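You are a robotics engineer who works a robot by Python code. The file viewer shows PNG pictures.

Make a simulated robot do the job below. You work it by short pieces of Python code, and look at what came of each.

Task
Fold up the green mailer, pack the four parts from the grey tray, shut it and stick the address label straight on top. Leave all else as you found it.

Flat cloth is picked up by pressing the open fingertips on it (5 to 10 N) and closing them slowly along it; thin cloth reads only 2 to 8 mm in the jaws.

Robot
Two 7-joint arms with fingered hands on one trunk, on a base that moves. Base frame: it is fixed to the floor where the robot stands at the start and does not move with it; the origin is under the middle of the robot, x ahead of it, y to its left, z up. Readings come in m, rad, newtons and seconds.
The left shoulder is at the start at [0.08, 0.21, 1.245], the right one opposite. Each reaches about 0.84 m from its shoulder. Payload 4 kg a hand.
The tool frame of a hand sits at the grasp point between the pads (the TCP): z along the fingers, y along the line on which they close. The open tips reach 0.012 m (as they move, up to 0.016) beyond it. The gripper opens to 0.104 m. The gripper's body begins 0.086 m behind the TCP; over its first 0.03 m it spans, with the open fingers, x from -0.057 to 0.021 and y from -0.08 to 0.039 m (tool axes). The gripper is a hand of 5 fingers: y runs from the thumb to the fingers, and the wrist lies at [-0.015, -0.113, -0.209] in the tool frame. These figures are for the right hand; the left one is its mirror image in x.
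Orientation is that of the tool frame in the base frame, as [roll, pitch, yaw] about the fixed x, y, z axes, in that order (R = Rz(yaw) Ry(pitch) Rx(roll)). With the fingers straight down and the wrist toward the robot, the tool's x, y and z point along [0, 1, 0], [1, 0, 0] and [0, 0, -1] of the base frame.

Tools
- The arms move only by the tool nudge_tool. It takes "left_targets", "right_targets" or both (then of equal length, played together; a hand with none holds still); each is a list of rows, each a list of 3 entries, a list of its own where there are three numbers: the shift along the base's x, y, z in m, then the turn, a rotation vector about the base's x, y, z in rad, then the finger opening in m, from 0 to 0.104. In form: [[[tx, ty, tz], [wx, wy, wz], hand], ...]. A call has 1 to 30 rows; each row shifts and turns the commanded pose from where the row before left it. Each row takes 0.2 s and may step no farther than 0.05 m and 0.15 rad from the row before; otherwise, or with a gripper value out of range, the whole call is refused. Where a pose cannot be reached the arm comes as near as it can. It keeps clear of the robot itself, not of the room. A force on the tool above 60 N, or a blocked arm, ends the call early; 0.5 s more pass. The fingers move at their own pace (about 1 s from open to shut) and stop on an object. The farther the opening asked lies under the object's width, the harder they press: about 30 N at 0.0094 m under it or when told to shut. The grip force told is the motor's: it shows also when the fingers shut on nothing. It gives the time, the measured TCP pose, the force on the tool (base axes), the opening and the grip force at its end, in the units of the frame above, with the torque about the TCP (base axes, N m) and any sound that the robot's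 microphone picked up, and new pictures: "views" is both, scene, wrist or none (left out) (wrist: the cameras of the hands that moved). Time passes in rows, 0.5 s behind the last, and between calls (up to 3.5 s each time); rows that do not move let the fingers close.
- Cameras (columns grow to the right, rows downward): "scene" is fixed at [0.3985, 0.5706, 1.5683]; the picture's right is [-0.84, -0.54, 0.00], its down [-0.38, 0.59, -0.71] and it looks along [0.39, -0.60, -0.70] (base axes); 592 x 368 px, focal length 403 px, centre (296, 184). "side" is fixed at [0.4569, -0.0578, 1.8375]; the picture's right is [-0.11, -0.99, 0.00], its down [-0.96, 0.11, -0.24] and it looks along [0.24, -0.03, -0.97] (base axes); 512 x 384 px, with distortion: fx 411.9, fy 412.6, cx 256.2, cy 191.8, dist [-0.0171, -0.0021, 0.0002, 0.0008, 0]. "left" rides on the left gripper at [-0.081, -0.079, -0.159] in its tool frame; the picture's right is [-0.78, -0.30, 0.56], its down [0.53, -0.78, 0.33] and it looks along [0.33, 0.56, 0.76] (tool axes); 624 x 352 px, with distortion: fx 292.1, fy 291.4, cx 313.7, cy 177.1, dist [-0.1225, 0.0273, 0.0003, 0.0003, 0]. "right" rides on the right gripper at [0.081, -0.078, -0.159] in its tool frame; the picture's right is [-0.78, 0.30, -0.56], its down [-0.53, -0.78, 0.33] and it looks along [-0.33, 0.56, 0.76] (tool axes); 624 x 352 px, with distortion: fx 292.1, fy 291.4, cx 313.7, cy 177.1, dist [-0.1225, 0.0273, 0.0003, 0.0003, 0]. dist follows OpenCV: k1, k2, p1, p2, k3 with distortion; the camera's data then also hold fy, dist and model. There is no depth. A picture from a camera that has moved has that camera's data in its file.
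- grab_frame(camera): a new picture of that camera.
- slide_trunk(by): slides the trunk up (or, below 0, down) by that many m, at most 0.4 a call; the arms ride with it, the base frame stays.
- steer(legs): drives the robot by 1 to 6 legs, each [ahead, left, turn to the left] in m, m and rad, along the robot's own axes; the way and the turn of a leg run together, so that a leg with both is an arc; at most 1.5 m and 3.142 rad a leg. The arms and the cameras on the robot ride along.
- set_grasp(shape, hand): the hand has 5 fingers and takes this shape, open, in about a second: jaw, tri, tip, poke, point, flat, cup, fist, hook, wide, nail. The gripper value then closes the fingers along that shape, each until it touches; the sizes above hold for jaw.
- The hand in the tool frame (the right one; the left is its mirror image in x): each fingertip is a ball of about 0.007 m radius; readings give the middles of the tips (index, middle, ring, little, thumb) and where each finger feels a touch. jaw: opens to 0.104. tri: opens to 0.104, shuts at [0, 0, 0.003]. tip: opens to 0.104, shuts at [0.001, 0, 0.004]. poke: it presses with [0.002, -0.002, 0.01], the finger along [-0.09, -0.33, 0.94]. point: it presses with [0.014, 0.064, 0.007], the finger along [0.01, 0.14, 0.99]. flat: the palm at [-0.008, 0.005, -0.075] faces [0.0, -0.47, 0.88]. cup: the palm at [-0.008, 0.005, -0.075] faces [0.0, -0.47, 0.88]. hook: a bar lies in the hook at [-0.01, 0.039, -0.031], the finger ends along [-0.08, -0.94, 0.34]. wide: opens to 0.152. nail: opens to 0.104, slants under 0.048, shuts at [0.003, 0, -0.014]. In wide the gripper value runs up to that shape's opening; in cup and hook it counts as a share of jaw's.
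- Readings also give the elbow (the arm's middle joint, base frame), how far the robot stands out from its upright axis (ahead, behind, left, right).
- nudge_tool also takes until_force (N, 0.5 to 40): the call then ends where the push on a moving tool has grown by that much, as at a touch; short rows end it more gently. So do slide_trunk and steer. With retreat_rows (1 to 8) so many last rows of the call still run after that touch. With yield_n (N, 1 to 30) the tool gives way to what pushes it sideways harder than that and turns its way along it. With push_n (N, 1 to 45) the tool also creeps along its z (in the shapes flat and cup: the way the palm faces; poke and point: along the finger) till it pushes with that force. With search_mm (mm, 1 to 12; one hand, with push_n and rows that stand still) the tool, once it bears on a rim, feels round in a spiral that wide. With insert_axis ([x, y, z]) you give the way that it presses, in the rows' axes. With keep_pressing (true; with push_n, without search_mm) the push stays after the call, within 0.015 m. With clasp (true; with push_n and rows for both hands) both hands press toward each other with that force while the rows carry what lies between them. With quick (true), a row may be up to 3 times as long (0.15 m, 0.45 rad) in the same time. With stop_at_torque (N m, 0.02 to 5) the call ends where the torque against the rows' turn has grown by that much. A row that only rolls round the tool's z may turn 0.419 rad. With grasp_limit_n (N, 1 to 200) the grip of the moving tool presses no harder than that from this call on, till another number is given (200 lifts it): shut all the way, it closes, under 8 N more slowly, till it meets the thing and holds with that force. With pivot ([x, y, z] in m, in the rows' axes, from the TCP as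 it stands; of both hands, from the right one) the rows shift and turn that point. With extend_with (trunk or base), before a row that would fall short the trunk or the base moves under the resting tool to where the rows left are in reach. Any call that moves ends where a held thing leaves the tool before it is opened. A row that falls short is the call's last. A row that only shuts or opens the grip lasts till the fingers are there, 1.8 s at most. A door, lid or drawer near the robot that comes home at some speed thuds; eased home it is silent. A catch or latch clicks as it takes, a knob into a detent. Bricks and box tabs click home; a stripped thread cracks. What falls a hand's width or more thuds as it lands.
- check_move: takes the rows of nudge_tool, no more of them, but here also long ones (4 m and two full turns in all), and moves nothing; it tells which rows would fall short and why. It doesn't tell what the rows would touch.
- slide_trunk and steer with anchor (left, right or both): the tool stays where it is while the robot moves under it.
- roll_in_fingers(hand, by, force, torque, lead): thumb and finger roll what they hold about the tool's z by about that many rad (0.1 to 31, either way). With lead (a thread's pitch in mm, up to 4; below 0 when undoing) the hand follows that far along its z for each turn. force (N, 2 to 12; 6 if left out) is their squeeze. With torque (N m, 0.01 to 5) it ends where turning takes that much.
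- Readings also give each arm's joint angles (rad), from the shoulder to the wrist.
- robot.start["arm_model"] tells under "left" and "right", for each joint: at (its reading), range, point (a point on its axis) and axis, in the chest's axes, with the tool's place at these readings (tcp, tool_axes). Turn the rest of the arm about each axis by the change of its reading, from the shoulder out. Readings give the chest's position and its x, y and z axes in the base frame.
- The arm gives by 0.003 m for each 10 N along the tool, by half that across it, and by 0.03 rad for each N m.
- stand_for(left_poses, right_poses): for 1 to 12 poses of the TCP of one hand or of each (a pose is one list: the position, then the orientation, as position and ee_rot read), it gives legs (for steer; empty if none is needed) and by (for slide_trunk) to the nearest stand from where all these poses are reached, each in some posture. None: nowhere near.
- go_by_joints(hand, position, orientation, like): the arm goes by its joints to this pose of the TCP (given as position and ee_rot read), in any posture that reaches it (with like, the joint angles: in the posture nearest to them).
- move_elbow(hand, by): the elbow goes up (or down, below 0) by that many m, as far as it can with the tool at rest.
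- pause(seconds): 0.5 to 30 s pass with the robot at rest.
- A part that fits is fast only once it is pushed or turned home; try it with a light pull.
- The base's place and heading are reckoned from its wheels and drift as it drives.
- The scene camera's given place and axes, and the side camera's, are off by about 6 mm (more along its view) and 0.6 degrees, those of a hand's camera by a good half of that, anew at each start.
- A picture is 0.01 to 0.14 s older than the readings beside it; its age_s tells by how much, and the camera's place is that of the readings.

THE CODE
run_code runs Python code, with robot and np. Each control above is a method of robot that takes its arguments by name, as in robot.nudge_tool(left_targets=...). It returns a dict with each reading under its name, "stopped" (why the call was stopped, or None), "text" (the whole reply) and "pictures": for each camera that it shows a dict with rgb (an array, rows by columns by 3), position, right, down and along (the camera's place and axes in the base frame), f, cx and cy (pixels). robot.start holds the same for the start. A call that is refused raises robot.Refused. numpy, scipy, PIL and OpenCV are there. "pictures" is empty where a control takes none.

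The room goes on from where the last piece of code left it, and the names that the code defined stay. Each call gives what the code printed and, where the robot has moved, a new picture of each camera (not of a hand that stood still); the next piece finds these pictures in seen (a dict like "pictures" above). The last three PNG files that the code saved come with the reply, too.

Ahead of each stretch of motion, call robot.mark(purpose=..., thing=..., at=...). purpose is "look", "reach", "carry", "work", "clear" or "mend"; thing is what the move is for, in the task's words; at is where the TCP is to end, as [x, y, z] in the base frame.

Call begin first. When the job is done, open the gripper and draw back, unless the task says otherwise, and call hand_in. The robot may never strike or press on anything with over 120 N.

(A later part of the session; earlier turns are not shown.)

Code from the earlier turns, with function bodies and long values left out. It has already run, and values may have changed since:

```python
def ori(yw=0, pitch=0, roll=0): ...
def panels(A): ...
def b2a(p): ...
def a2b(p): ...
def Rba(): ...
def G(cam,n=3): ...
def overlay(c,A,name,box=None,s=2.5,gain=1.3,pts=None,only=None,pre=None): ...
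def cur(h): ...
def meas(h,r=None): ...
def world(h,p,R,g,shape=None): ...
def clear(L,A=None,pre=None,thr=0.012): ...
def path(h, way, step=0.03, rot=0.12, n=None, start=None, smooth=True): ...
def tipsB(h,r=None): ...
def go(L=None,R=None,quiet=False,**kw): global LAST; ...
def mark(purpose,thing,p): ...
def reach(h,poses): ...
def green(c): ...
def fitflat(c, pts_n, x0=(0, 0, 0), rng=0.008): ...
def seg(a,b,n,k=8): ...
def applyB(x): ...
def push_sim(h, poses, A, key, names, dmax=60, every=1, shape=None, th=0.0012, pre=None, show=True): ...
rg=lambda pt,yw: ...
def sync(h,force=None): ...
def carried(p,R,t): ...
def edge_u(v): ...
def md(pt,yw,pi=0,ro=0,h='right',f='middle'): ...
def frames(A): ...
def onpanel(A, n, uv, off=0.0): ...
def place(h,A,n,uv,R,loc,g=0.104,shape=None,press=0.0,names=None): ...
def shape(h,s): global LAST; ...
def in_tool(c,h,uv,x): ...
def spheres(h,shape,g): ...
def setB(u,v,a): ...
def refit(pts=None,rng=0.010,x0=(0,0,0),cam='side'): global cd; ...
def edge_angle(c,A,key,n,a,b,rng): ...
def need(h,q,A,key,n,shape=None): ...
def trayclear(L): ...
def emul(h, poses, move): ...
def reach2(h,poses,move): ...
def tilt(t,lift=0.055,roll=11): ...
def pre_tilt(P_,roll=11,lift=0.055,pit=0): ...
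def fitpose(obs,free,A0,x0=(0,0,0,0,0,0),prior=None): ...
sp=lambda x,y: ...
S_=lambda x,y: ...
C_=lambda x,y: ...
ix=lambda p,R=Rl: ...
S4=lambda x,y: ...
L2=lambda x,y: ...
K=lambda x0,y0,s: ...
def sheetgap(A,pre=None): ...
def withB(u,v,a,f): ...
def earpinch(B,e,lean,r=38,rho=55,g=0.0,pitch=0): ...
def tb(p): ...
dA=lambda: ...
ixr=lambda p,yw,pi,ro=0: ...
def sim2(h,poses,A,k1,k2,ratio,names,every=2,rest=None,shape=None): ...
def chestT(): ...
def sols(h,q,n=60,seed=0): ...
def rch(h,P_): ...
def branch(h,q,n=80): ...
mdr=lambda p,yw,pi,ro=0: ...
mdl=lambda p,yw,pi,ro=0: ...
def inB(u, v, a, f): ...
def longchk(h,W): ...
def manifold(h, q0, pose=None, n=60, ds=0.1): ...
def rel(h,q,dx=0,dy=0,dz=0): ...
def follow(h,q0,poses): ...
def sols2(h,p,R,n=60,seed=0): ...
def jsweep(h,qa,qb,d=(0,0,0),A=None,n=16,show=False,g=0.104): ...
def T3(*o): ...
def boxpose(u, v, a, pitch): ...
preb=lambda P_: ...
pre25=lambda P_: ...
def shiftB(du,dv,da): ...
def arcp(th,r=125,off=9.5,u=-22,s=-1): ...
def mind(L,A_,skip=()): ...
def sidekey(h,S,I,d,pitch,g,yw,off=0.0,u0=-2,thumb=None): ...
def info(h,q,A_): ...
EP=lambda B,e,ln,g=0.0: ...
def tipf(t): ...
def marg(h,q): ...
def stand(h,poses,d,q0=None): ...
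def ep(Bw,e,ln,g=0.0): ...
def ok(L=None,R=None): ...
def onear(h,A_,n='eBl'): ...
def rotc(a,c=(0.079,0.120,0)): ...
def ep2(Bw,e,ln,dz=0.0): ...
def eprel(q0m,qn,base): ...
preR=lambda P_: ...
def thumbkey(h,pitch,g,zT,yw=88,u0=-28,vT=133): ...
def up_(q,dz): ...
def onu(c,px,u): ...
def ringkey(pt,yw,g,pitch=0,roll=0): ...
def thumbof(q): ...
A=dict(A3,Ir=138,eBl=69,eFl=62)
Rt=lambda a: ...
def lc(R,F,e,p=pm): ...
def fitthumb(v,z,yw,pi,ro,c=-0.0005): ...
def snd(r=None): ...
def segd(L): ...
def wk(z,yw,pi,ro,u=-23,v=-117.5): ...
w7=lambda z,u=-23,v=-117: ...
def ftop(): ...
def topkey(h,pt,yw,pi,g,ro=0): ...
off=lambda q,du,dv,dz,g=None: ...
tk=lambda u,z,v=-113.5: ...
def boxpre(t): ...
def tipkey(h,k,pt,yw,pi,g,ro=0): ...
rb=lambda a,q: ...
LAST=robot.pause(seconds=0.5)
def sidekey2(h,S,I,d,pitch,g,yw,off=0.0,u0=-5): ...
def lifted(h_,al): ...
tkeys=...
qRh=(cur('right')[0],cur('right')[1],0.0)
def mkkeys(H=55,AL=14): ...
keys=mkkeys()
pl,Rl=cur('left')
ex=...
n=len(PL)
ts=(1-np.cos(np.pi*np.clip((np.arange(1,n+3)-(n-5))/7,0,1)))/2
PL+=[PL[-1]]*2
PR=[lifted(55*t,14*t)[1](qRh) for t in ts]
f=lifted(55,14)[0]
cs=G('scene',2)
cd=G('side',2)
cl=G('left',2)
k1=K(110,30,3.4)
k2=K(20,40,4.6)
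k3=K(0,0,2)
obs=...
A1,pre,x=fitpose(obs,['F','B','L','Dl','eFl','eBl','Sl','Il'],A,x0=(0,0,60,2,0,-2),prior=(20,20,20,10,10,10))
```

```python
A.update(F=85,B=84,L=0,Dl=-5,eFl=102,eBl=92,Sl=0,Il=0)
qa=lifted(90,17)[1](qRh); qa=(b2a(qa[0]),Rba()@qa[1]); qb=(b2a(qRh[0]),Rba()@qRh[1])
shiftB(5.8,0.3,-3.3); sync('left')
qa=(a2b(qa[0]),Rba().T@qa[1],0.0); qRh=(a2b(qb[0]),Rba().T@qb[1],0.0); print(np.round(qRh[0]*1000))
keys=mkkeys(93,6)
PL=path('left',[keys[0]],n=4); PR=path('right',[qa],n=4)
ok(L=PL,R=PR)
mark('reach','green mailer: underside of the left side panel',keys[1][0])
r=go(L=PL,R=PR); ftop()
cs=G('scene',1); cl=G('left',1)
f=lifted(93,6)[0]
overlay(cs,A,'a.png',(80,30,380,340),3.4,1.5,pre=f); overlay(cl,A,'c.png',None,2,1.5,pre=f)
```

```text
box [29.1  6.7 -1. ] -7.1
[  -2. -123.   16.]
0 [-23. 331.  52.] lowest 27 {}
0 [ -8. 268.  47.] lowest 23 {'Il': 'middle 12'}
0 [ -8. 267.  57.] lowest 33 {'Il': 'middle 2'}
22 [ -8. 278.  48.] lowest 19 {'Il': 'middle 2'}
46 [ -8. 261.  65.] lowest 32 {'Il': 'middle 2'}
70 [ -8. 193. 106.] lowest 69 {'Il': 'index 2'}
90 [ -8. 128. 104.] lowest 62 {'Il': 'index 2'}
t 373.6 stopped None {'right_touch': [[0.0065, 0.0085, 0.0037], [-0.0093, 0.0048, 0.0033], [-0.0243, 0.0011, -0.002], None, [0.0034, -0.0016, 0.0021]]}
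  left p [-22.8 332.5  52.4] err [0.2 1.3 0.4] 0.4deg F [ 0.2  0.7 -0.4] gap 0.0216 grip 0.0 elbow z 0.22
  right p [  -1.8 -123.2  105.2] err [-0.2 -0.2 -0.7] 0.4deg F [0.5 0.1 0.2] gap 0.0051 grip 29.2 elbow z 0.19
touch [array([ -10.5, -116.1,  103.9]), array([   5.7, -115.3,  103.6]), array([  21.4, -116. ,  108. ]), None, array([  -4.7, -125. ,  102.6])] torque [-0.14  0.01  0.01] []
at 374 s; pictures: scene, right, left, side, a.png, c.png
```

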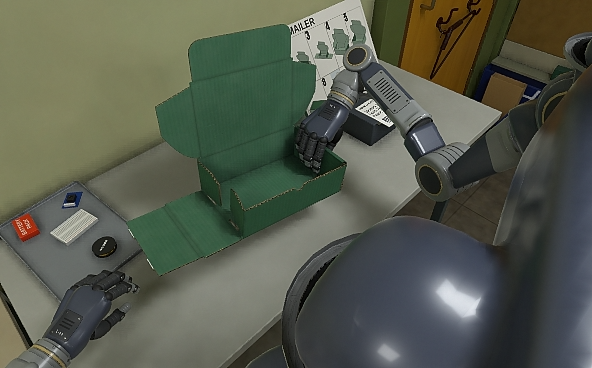

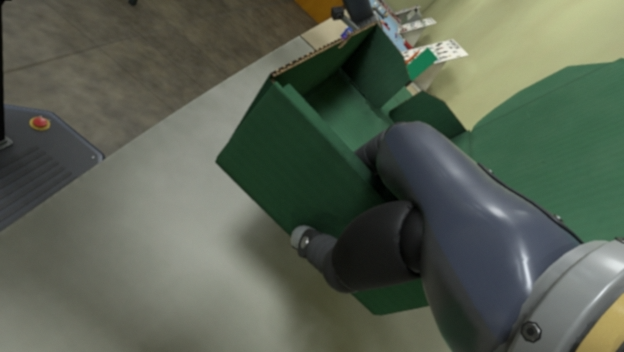

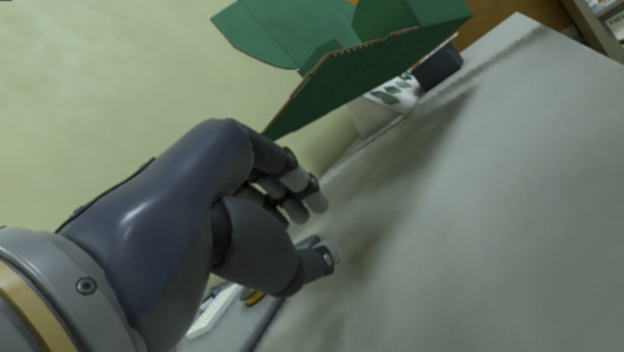

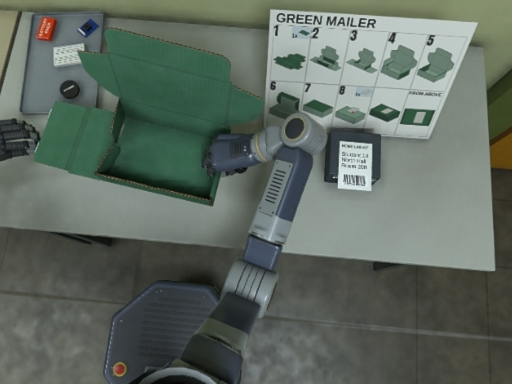

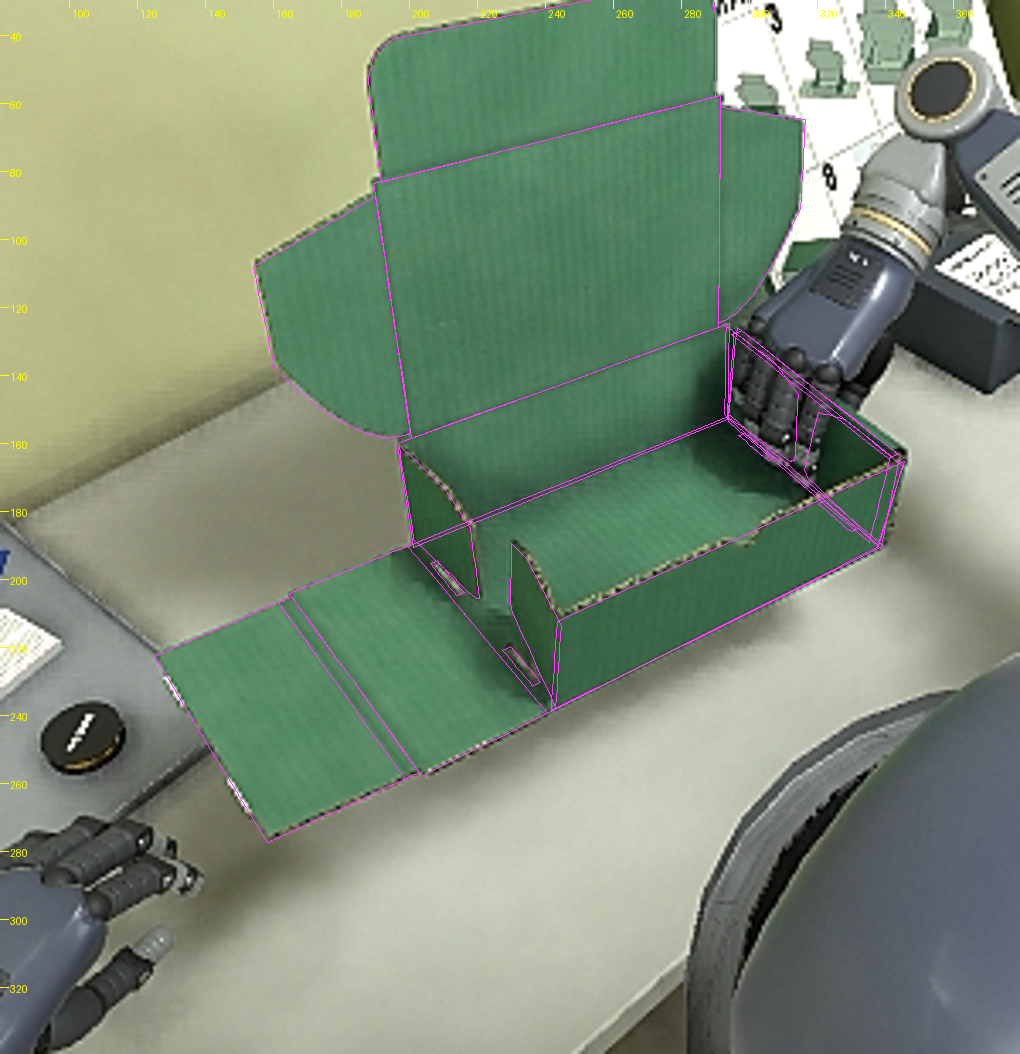

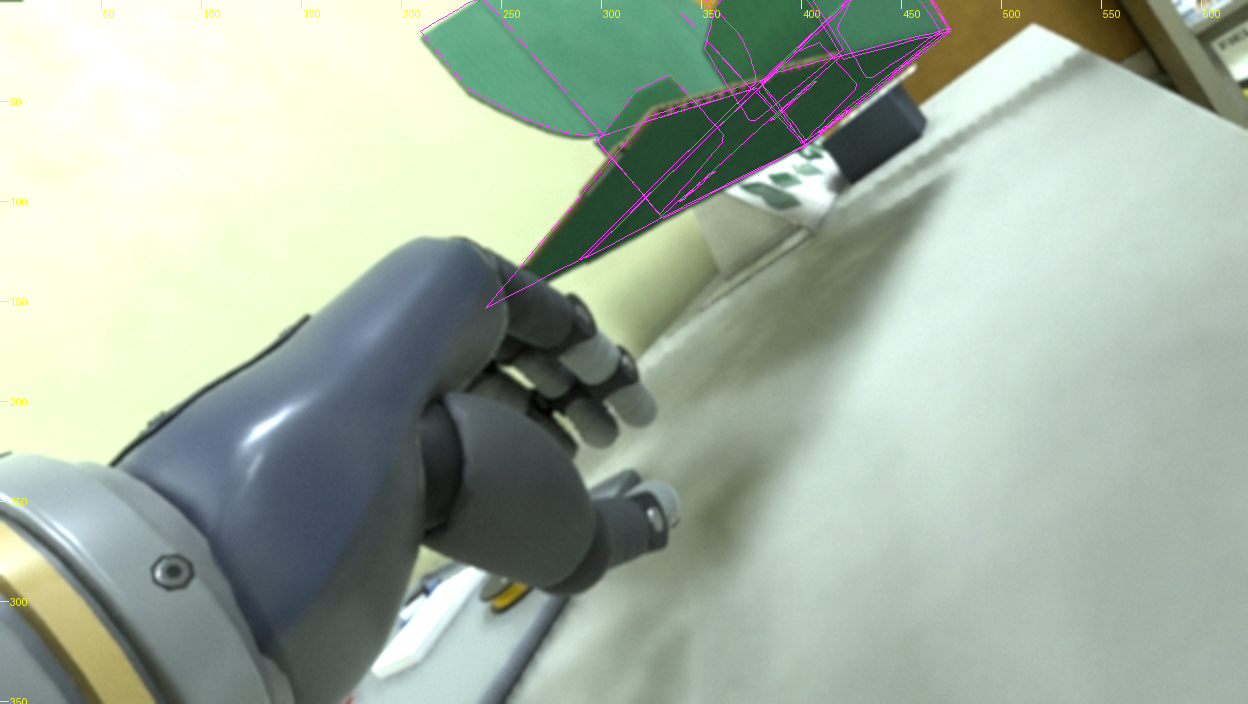

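```python
k1_=(keys[1][0]+[0,-0.004,0.003],keys[1][1],keys[1][2])
PL=path('left',[k1_],n=3)
PL+=path('left',[(keys[3][0]+[0,-0.008,0.004],keys[3][1],keys[3][2]),(keys[4][0]+[0,-0.003,0.002],keys[4][1],keys[4][2])],n=9,start=PL[-1])
PR=[lifted(90,17)[1](qRh)]*3+[lifted(h_,al)[1](qRh) for h_,al in((84,14),(72,10),(58,6),(44,2),(30,-1),(17,-3),(7,-5),(0,-6),(-5,-6))]
ok(L=PL,R=PR)
mark('work','green mailer: fold the left side panel up',PL[-1][0])
r=go(L=PL,R=PR); ftop()
cs=G('scene',2); cl=G('left',2); cd=G('side',1)
A.update(Sl=46,Il=5)
overlay(cs,A,'a.png',(110,50,380,340),3.4,1.5); overlay(cl,A,'c.png',None,2,1.5)
```

```text
t 376.6 stopped None {'left_touch': [None, [0.0084, 0.065, -0.0327], None, None, None], 'right_touch': [[0.0079, 0.0074, 0.0055], [-0.0069, 0.0041, 0.0054], [-0.025, -0.0027, -0.0017], None, [0.0051, -0.0035, 0.0007]]}
  left p [ -6.1 259.4  67.7] err [1.9 1.7 0.5] 0.3deg F [-0.6  1.6 -0.2] gap 0.0602 grip 0.0 elbow z 0.25
  right p [  -0.6 -120.3   15.4] err [0.9 2.2 3.6] 0.3deg F [ 1.5 -0.7  7.4] gap 0.0051 grip 30.1 elbow z 0.19
touch [array([ -10.5, -115.9,    9.7]), array([   4.7, -115.1,    9.2]), array([  24.2, -115.9,   15.7]), None, array([  -4.6, -125.1,   15.3])] torque [ 0.19 -0.03 -0.15] []
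at 377 s; pictures: scene, right, left, side, a.png, c.png
```

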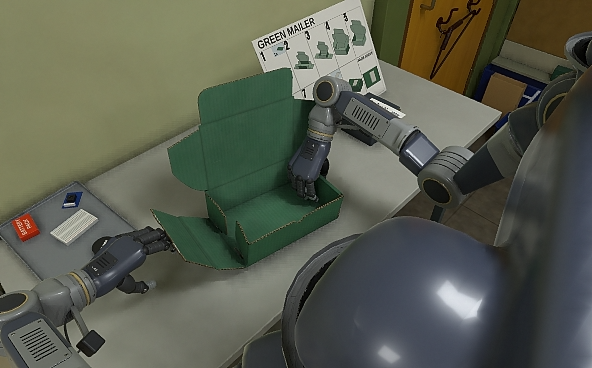

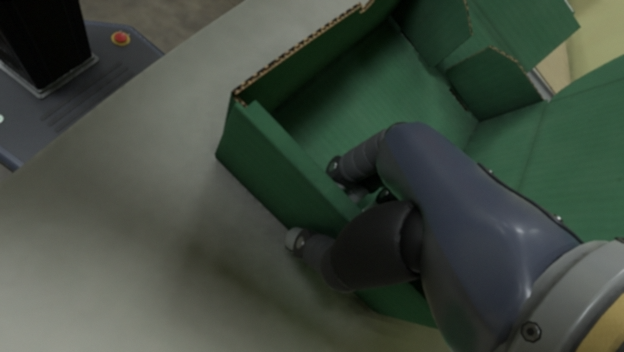

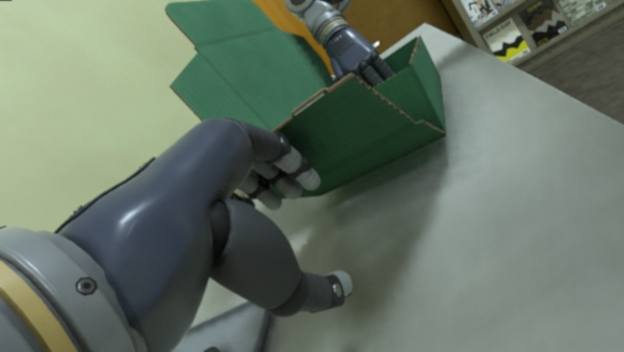

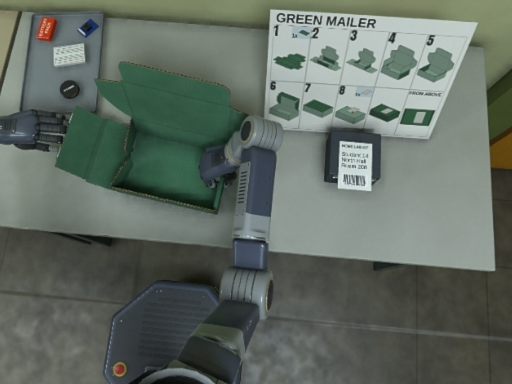

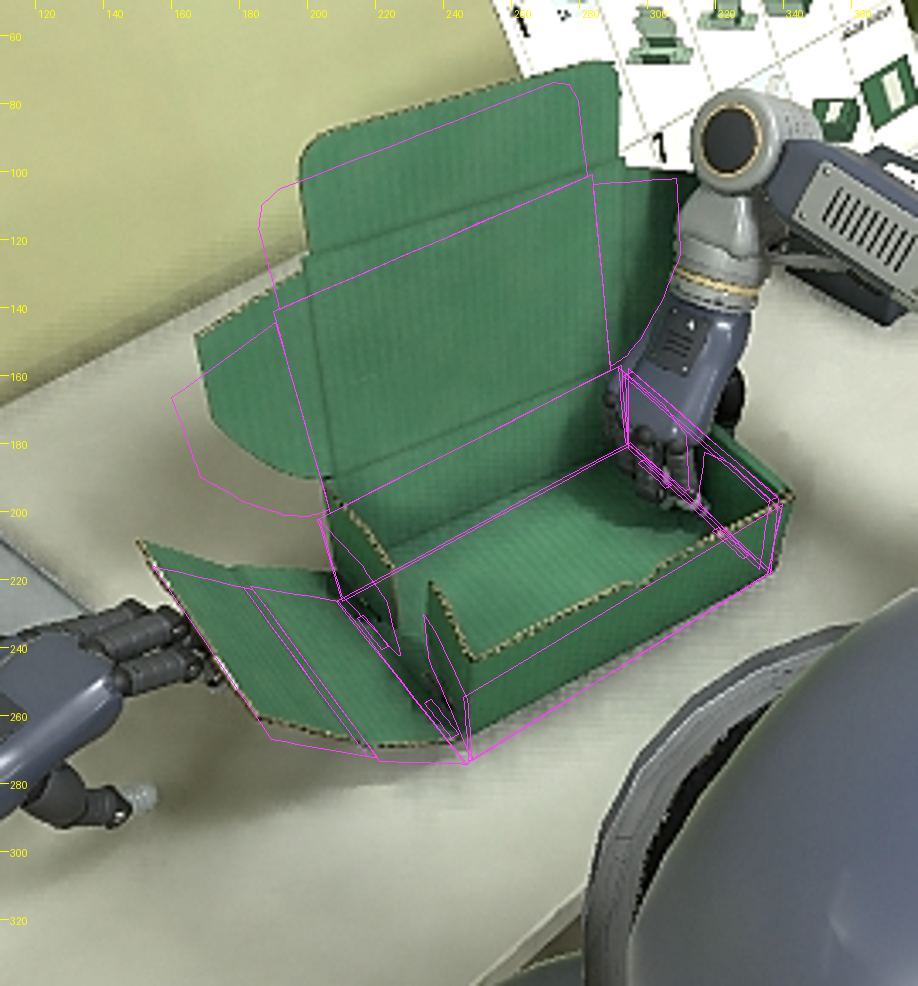

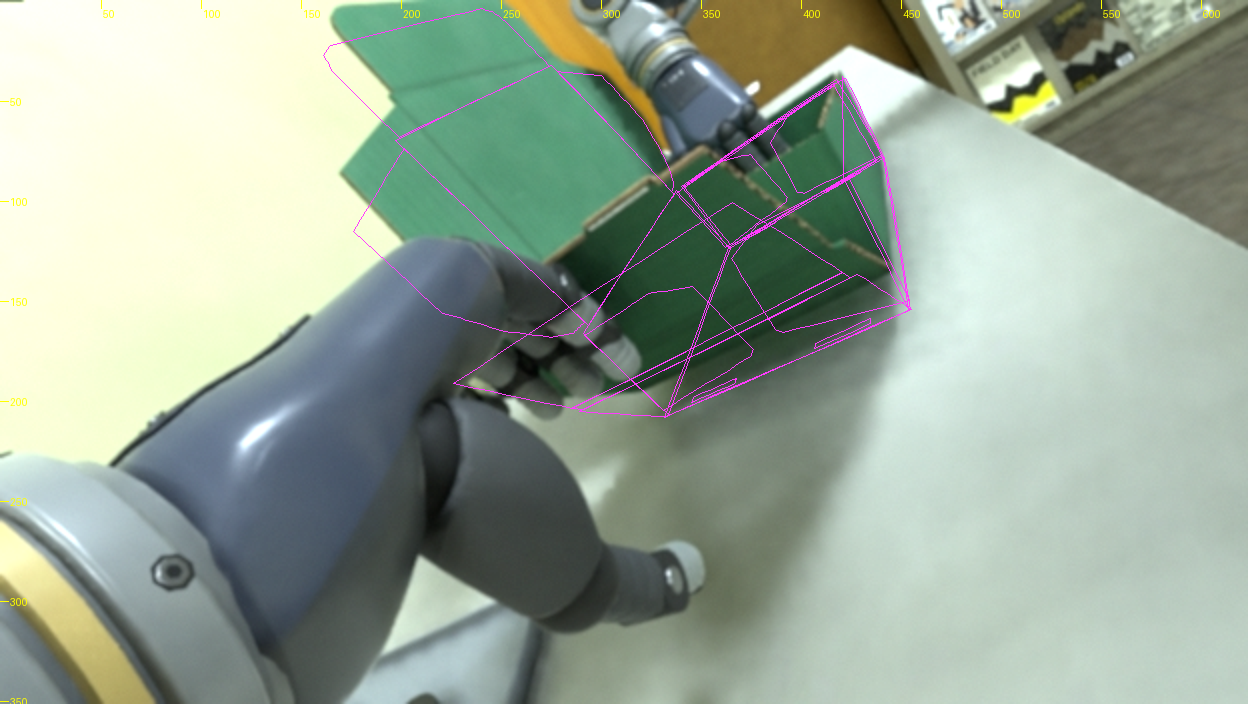

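```python
PL=path('left',[keys[5],keys[6]],step=0.016,rot=0.07)
PR=[lifted(h_,al)[1](qRh) for h_,al in((-8,-7),(-11,-8.5),(-13,-10))]
ok(L=PL,R=PR); print(len(PL))
mark('work','green mailer: fold the left side panel up',PL[-1][0])
r=go(L=PL,R=PR); ftop()
cs=G('scene',2); cl=G('left',2); cr=G('right',2)
A.update(Sl=90,Il=30)
overlay(cs,A,'a.png',(110,50,380,340),3.4,1.5); overlay(cl,A,'c.png',None,2,1.5,only=['Sl','Il','base','F']); overlay(cr,A,'b.png',None,2,1.5,only=['Sl','Il','base','F','eFl','eBl'])
```

```text
9
t 379.1 stopped None {'left_touch': [[-0.0106, 0.0383, 0.0117], None, None, None, None], 'right_touch': [[0.0035, 0.0073, 0.0043], [-0.0069, 0.0038, 0.0061], [-0.0251, -0.0022, -0.0011], None, [0.005, -0.0037, 0.0006]]}
  left p [ -8.7 130.8 105.7] err [-0.7  3.1  2.1] 0.3deg F [-0.   2.2  1.4] gap 0.058 grip 0.1 elbow z 0.23
  right p [  -1.6 -120.6   14.3] err [-0.   1.7 10.3] 0.7deg F [-3.5 -2.8 22.5] gap 0.0057 grip 30.1 elbow z 0.19
touch [array([  -7.2, -115.4,    9.2]), array([   3.7, -116.2,    7.1]), array([  23.1, -115.6,   13.6]), None, array([  -5.4, -125.6,   14.7])] torque [0.08 0.06 0.13] []
at 379 s; pictures: scene, right, left, side, a.png, c.png, b.png
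```

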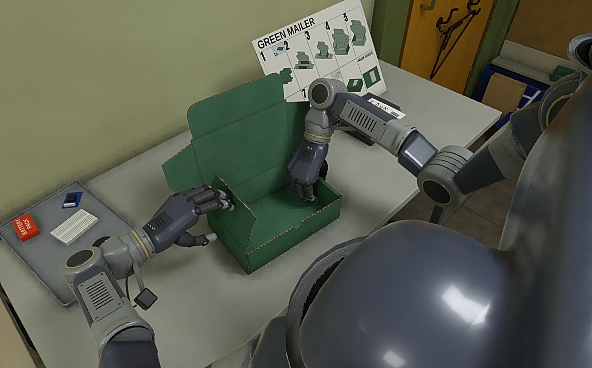

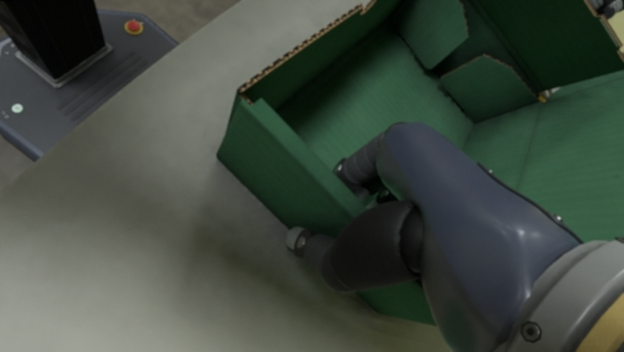

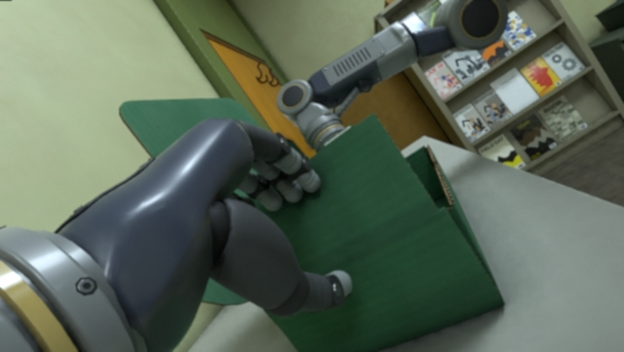

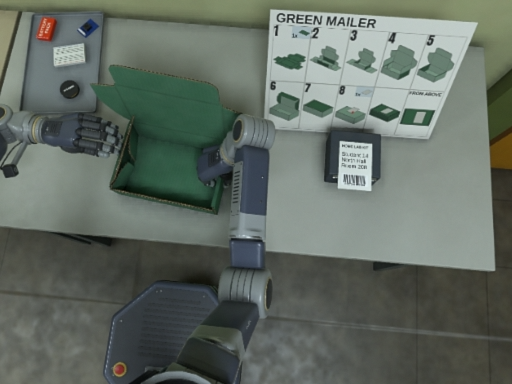

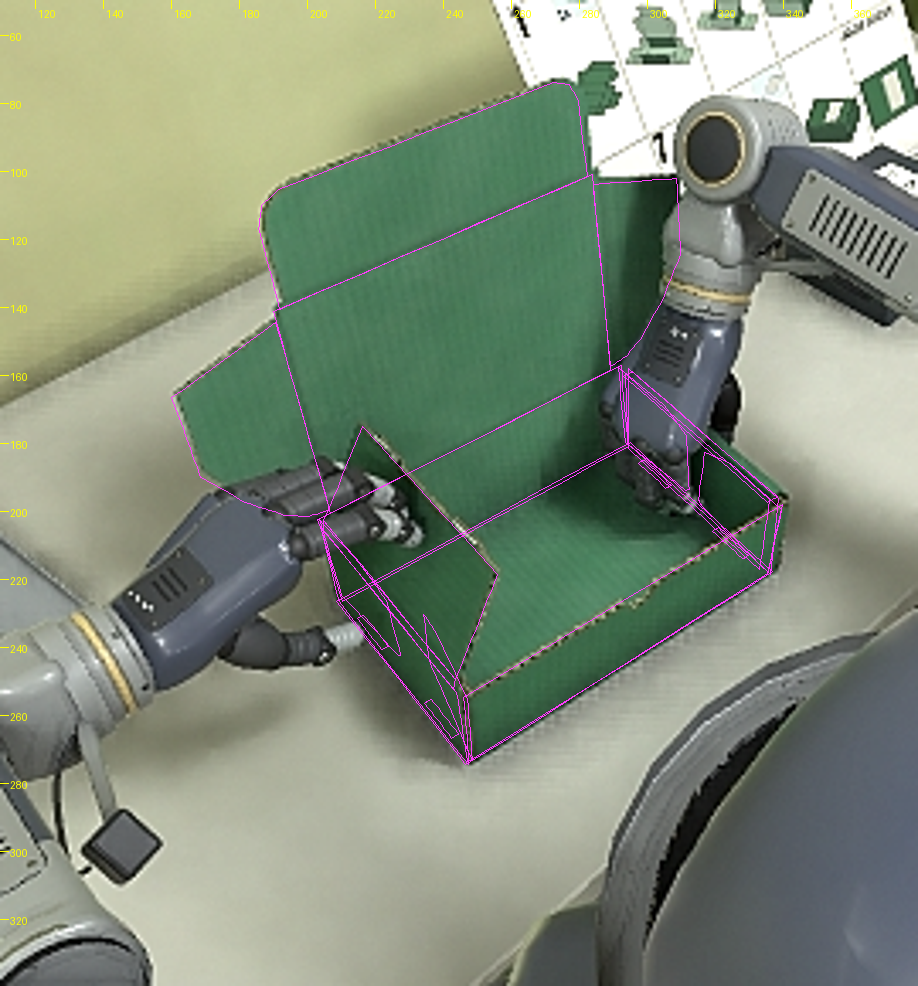

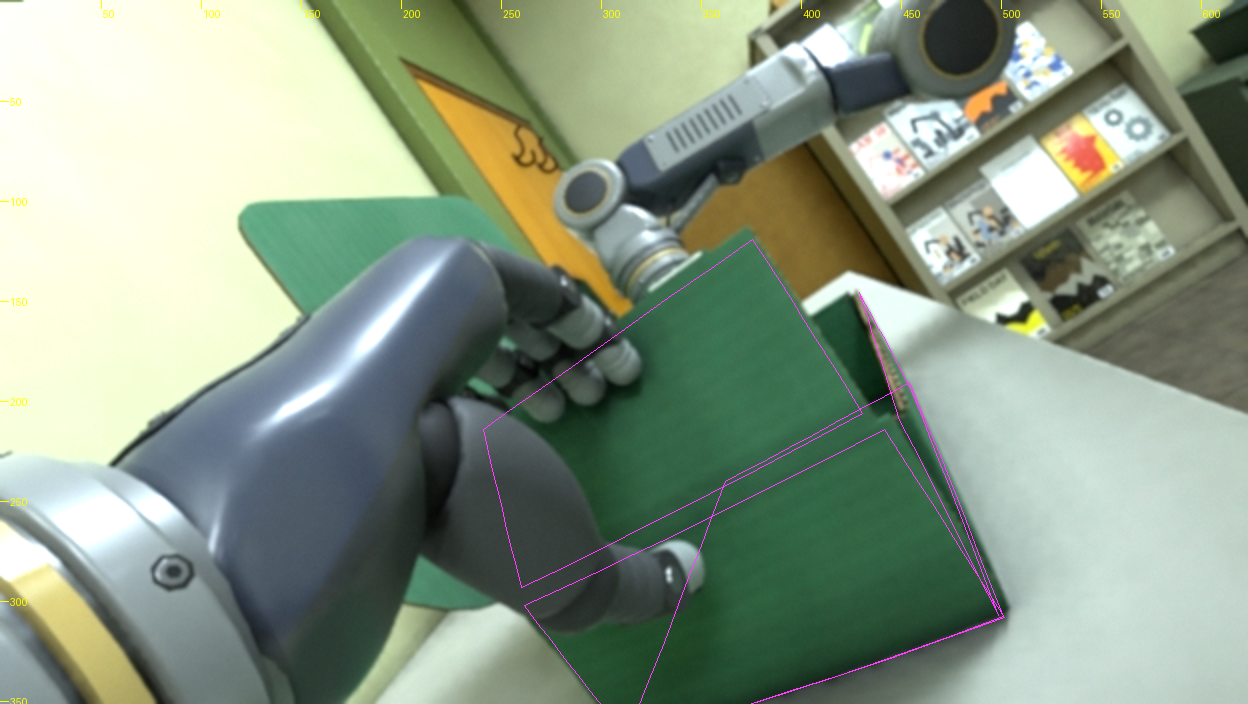

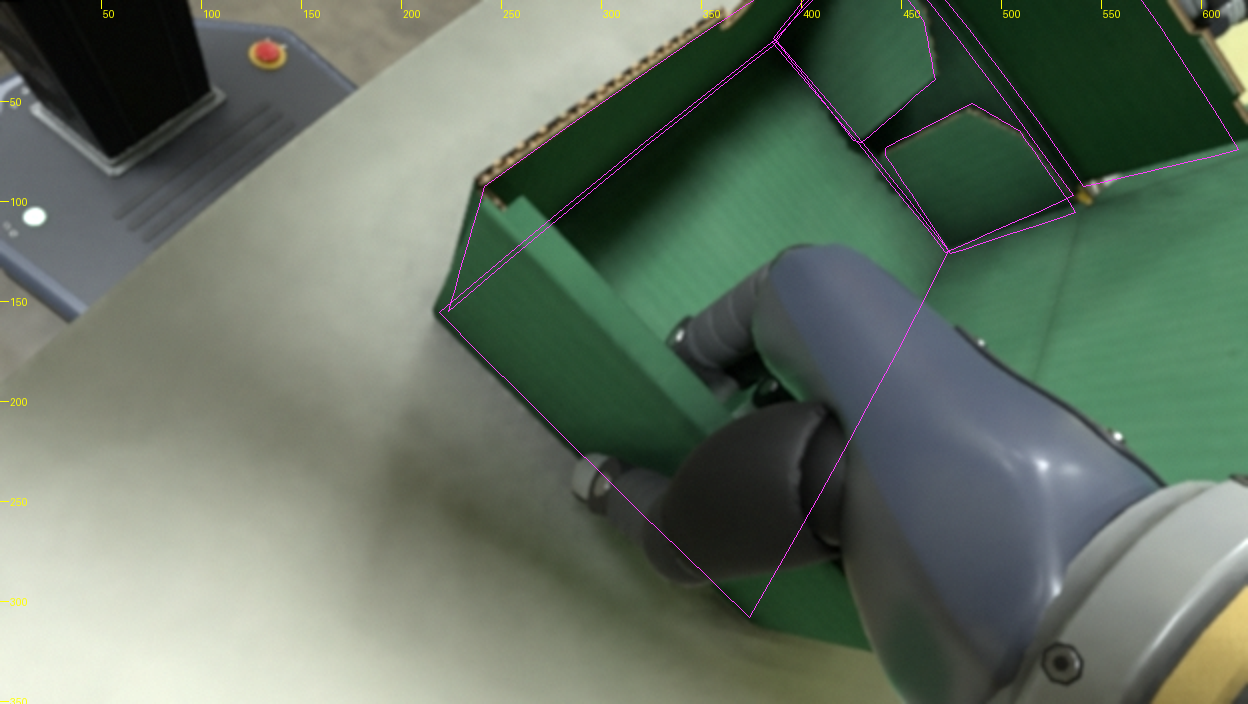

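```python
PL=path('left',tkeys[:6],step=0.012,rot=0.075)
ok(L=PL); print(len(PL))
mark('work','green mailer: roll the left inner wall over the ears',PL[-1][0])
r=go(L=PL+[PL[-1]]); ftop(); print(np.round(tipsB('left')*1000))
cs=G('scene',2); cl=G('left',2); cr=G('right',2)
A.update(Sl=90,Il=160)
overlay(cs,A,'a.png',(150,130,350,300),5,1.5,only=['base','Sl','Il']); overlay(cl,A,'c.png',None,2,1.5,only=['Sl','base','F']); overlay(cr,A,'b.png',(300,0,624,200),4,1.7,only=['Il','base'])
```

```text
13
t 382.5 stopped stopped in row 14 (left hand): the held thing left the tool; the commanded pose is now the measured one {'left_touch': [[-0.0057, 0.0209, 0.0068], [0.0119, 0.0217, 0.0066], None, None, [-0.0013, -0.0156, 0.0034]], 'right_touch': [[0.0038, 0.007, 0.0041], [-0.0077, 0.0034, 0.0066], [-0.0252, -0.0018, -0.0012], None, [0.0047, -0.0029, 0.0005]]}
  left p [ -3.8 110.4  36.1] err [0. 0. 0.] 0.0deg F [-0.1 -1.4  0. ] gap 0.0359 grip 7.3 elbow z 0.29
  right p [  -1.5 -121.1   15.9] err [ 0.1  1.2 11.9] 0.7deg F [-1.2  0.5  3.4] gap 0.0052 grip 30.0 elbow z 0.18
touch [array([  -7.3, -116.2,   11. ]), array([   4.7, -116.9,    8.2]), array([  23.2, -115.7,   15.3]), None, array([  -5.2, -125.2,   16.2])] torque [ 0.1  -0.01  0.11] []
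[[ -9.  84.  34.]
 [  9.  84.  34.]
 [ 25.  83.  38.]
 [ 41.  91.  50.]
 [ -5. 131.  33.]]
at 384 s; pictures: scene, left, side, a.png, c.png, b.png
```

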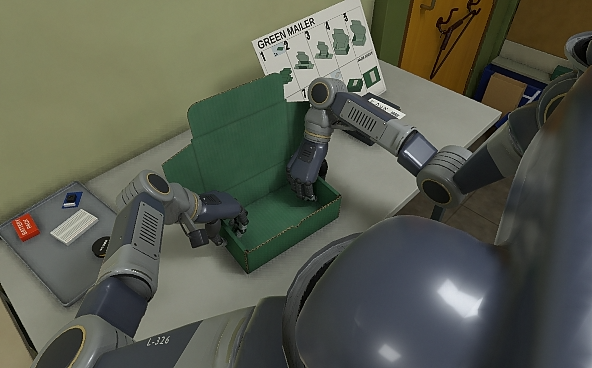

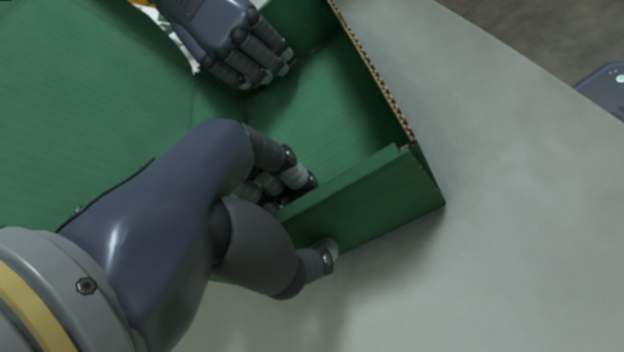

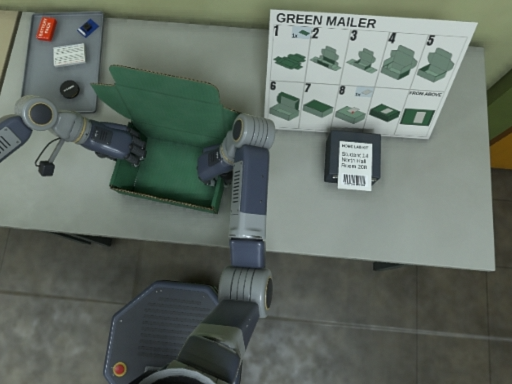

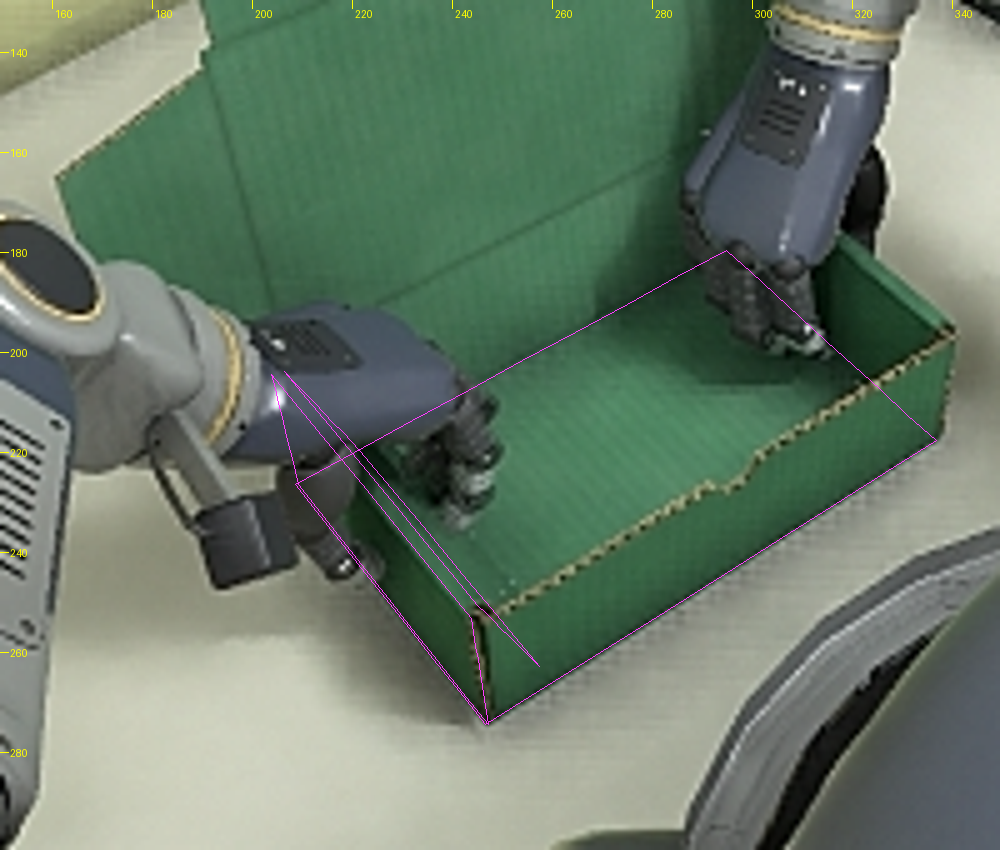

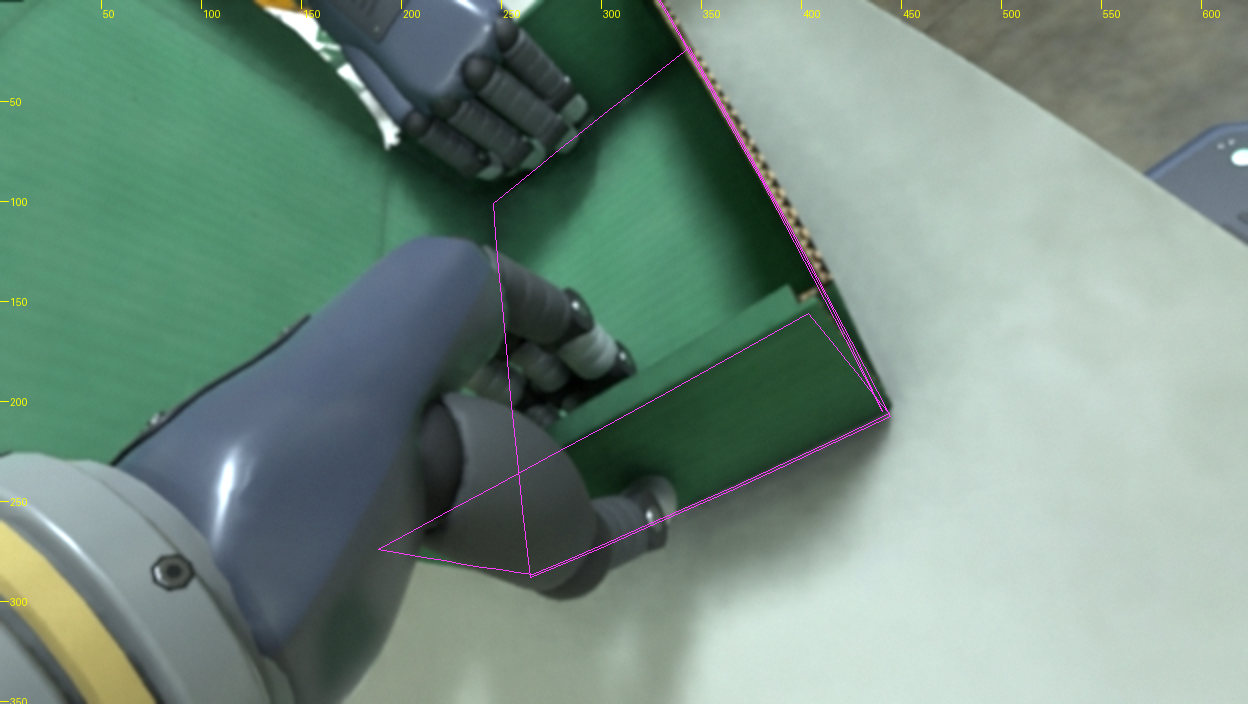

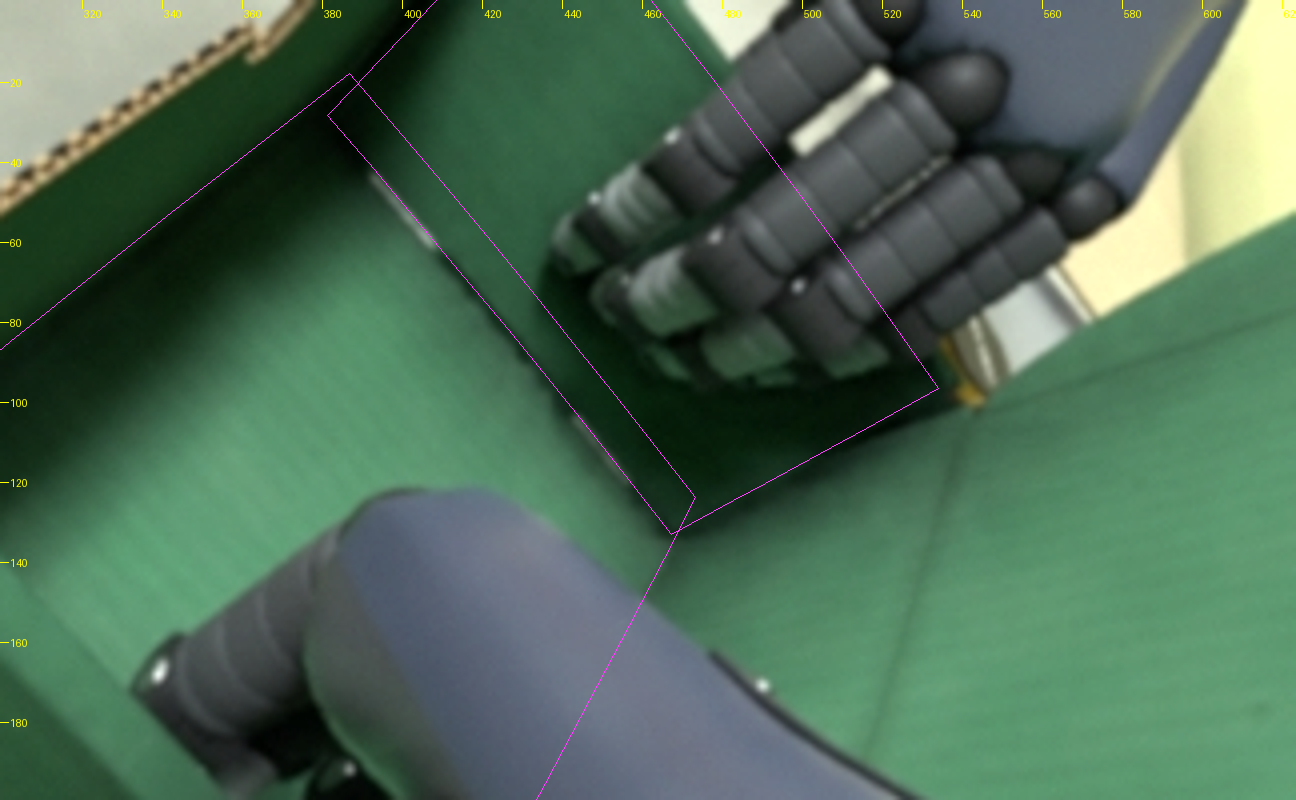

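```python
sync('left'); sync('right')
qL=(np.array([-3,118.5,22])/1000,ori(-87,0,0),0.0)
PL=path('left',[(np.array([-3,116,27])/1000,ori(-87,1,0),0.012),qL],n=5,start=(*cur('left'),0.028))+[qL]*6
ok(L=PL)
mark('work','green mailer: press the left inner wall out against the ears',qL[0])
r=go(L=PL,grasp_limit_n=12); print(snd()); print(np.round(tipsB('left')*1000))
def tch(h):
    p,R=meas(h); return [None if t is None else np.round((p+R@np.array(t))*1000,1) for t in (LAST.get(h+'_touch') or [])]
print(tch('left'))
cl=G('left',2); cr=G('right',2); A.update(Il=180)
overlay(cl,A,'c.png',(250,60,500,280),4.5,1.7,only=['Sl','base','F']); overlay(cr,A,'b.png',(300,0,624,200),4,1.7,only=['base'])
```

```text
t 386.1 stopped None {'left_mean force': [-1.05, -1.28, 16.5], 'left_touch': [[-0.005, 0.0145, 0.0038], [0.0114, 0.0148, 0.004], None, [0.0426, 0.0114, -0.0097], [-0.001, -0.0089, 0.0023]], 'right_mean force': [0.23, -1.11, 4.36], 'right_touch': [[0.0035, 0.0067, 0.0034], [-0.0084, 0.0037, 0.0059], [-0.0247, -0.002, -0.0011], None, [0.0041, -0.003, 0.001]]}
  left p [ -2.8 115.2  30.9] err [ 0.2 -3.3  8.9] 0.9deg F [-0.6 -2.3 15.3] gap 0.0247 grip 11.9 elbow z 0.30
  right p [  -1.2 -120.7   14.8] err [ 0.1  0.6 -0.1] 0.3deg F [ 0.2 -2.1  4.3] gap 0.0052 grip 30.3 elbow z 0.18
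[]
[[ -7.  97.  28.]
 [  9.  95.  28.]
 [ 25.  94.  33.]
 [ 41. 101.  43.]
 [ -5. 130.  29.]]
[array([ -7.1, 100.4,  27.3]), array([  9.3, 100.9,  27.1]), None, array([ 40.2, 106. ,  40.9]), array([ -4.3, 124. ,  28.4])]
at 386 s; pictures: scene, left, side, c.png, b.png
```

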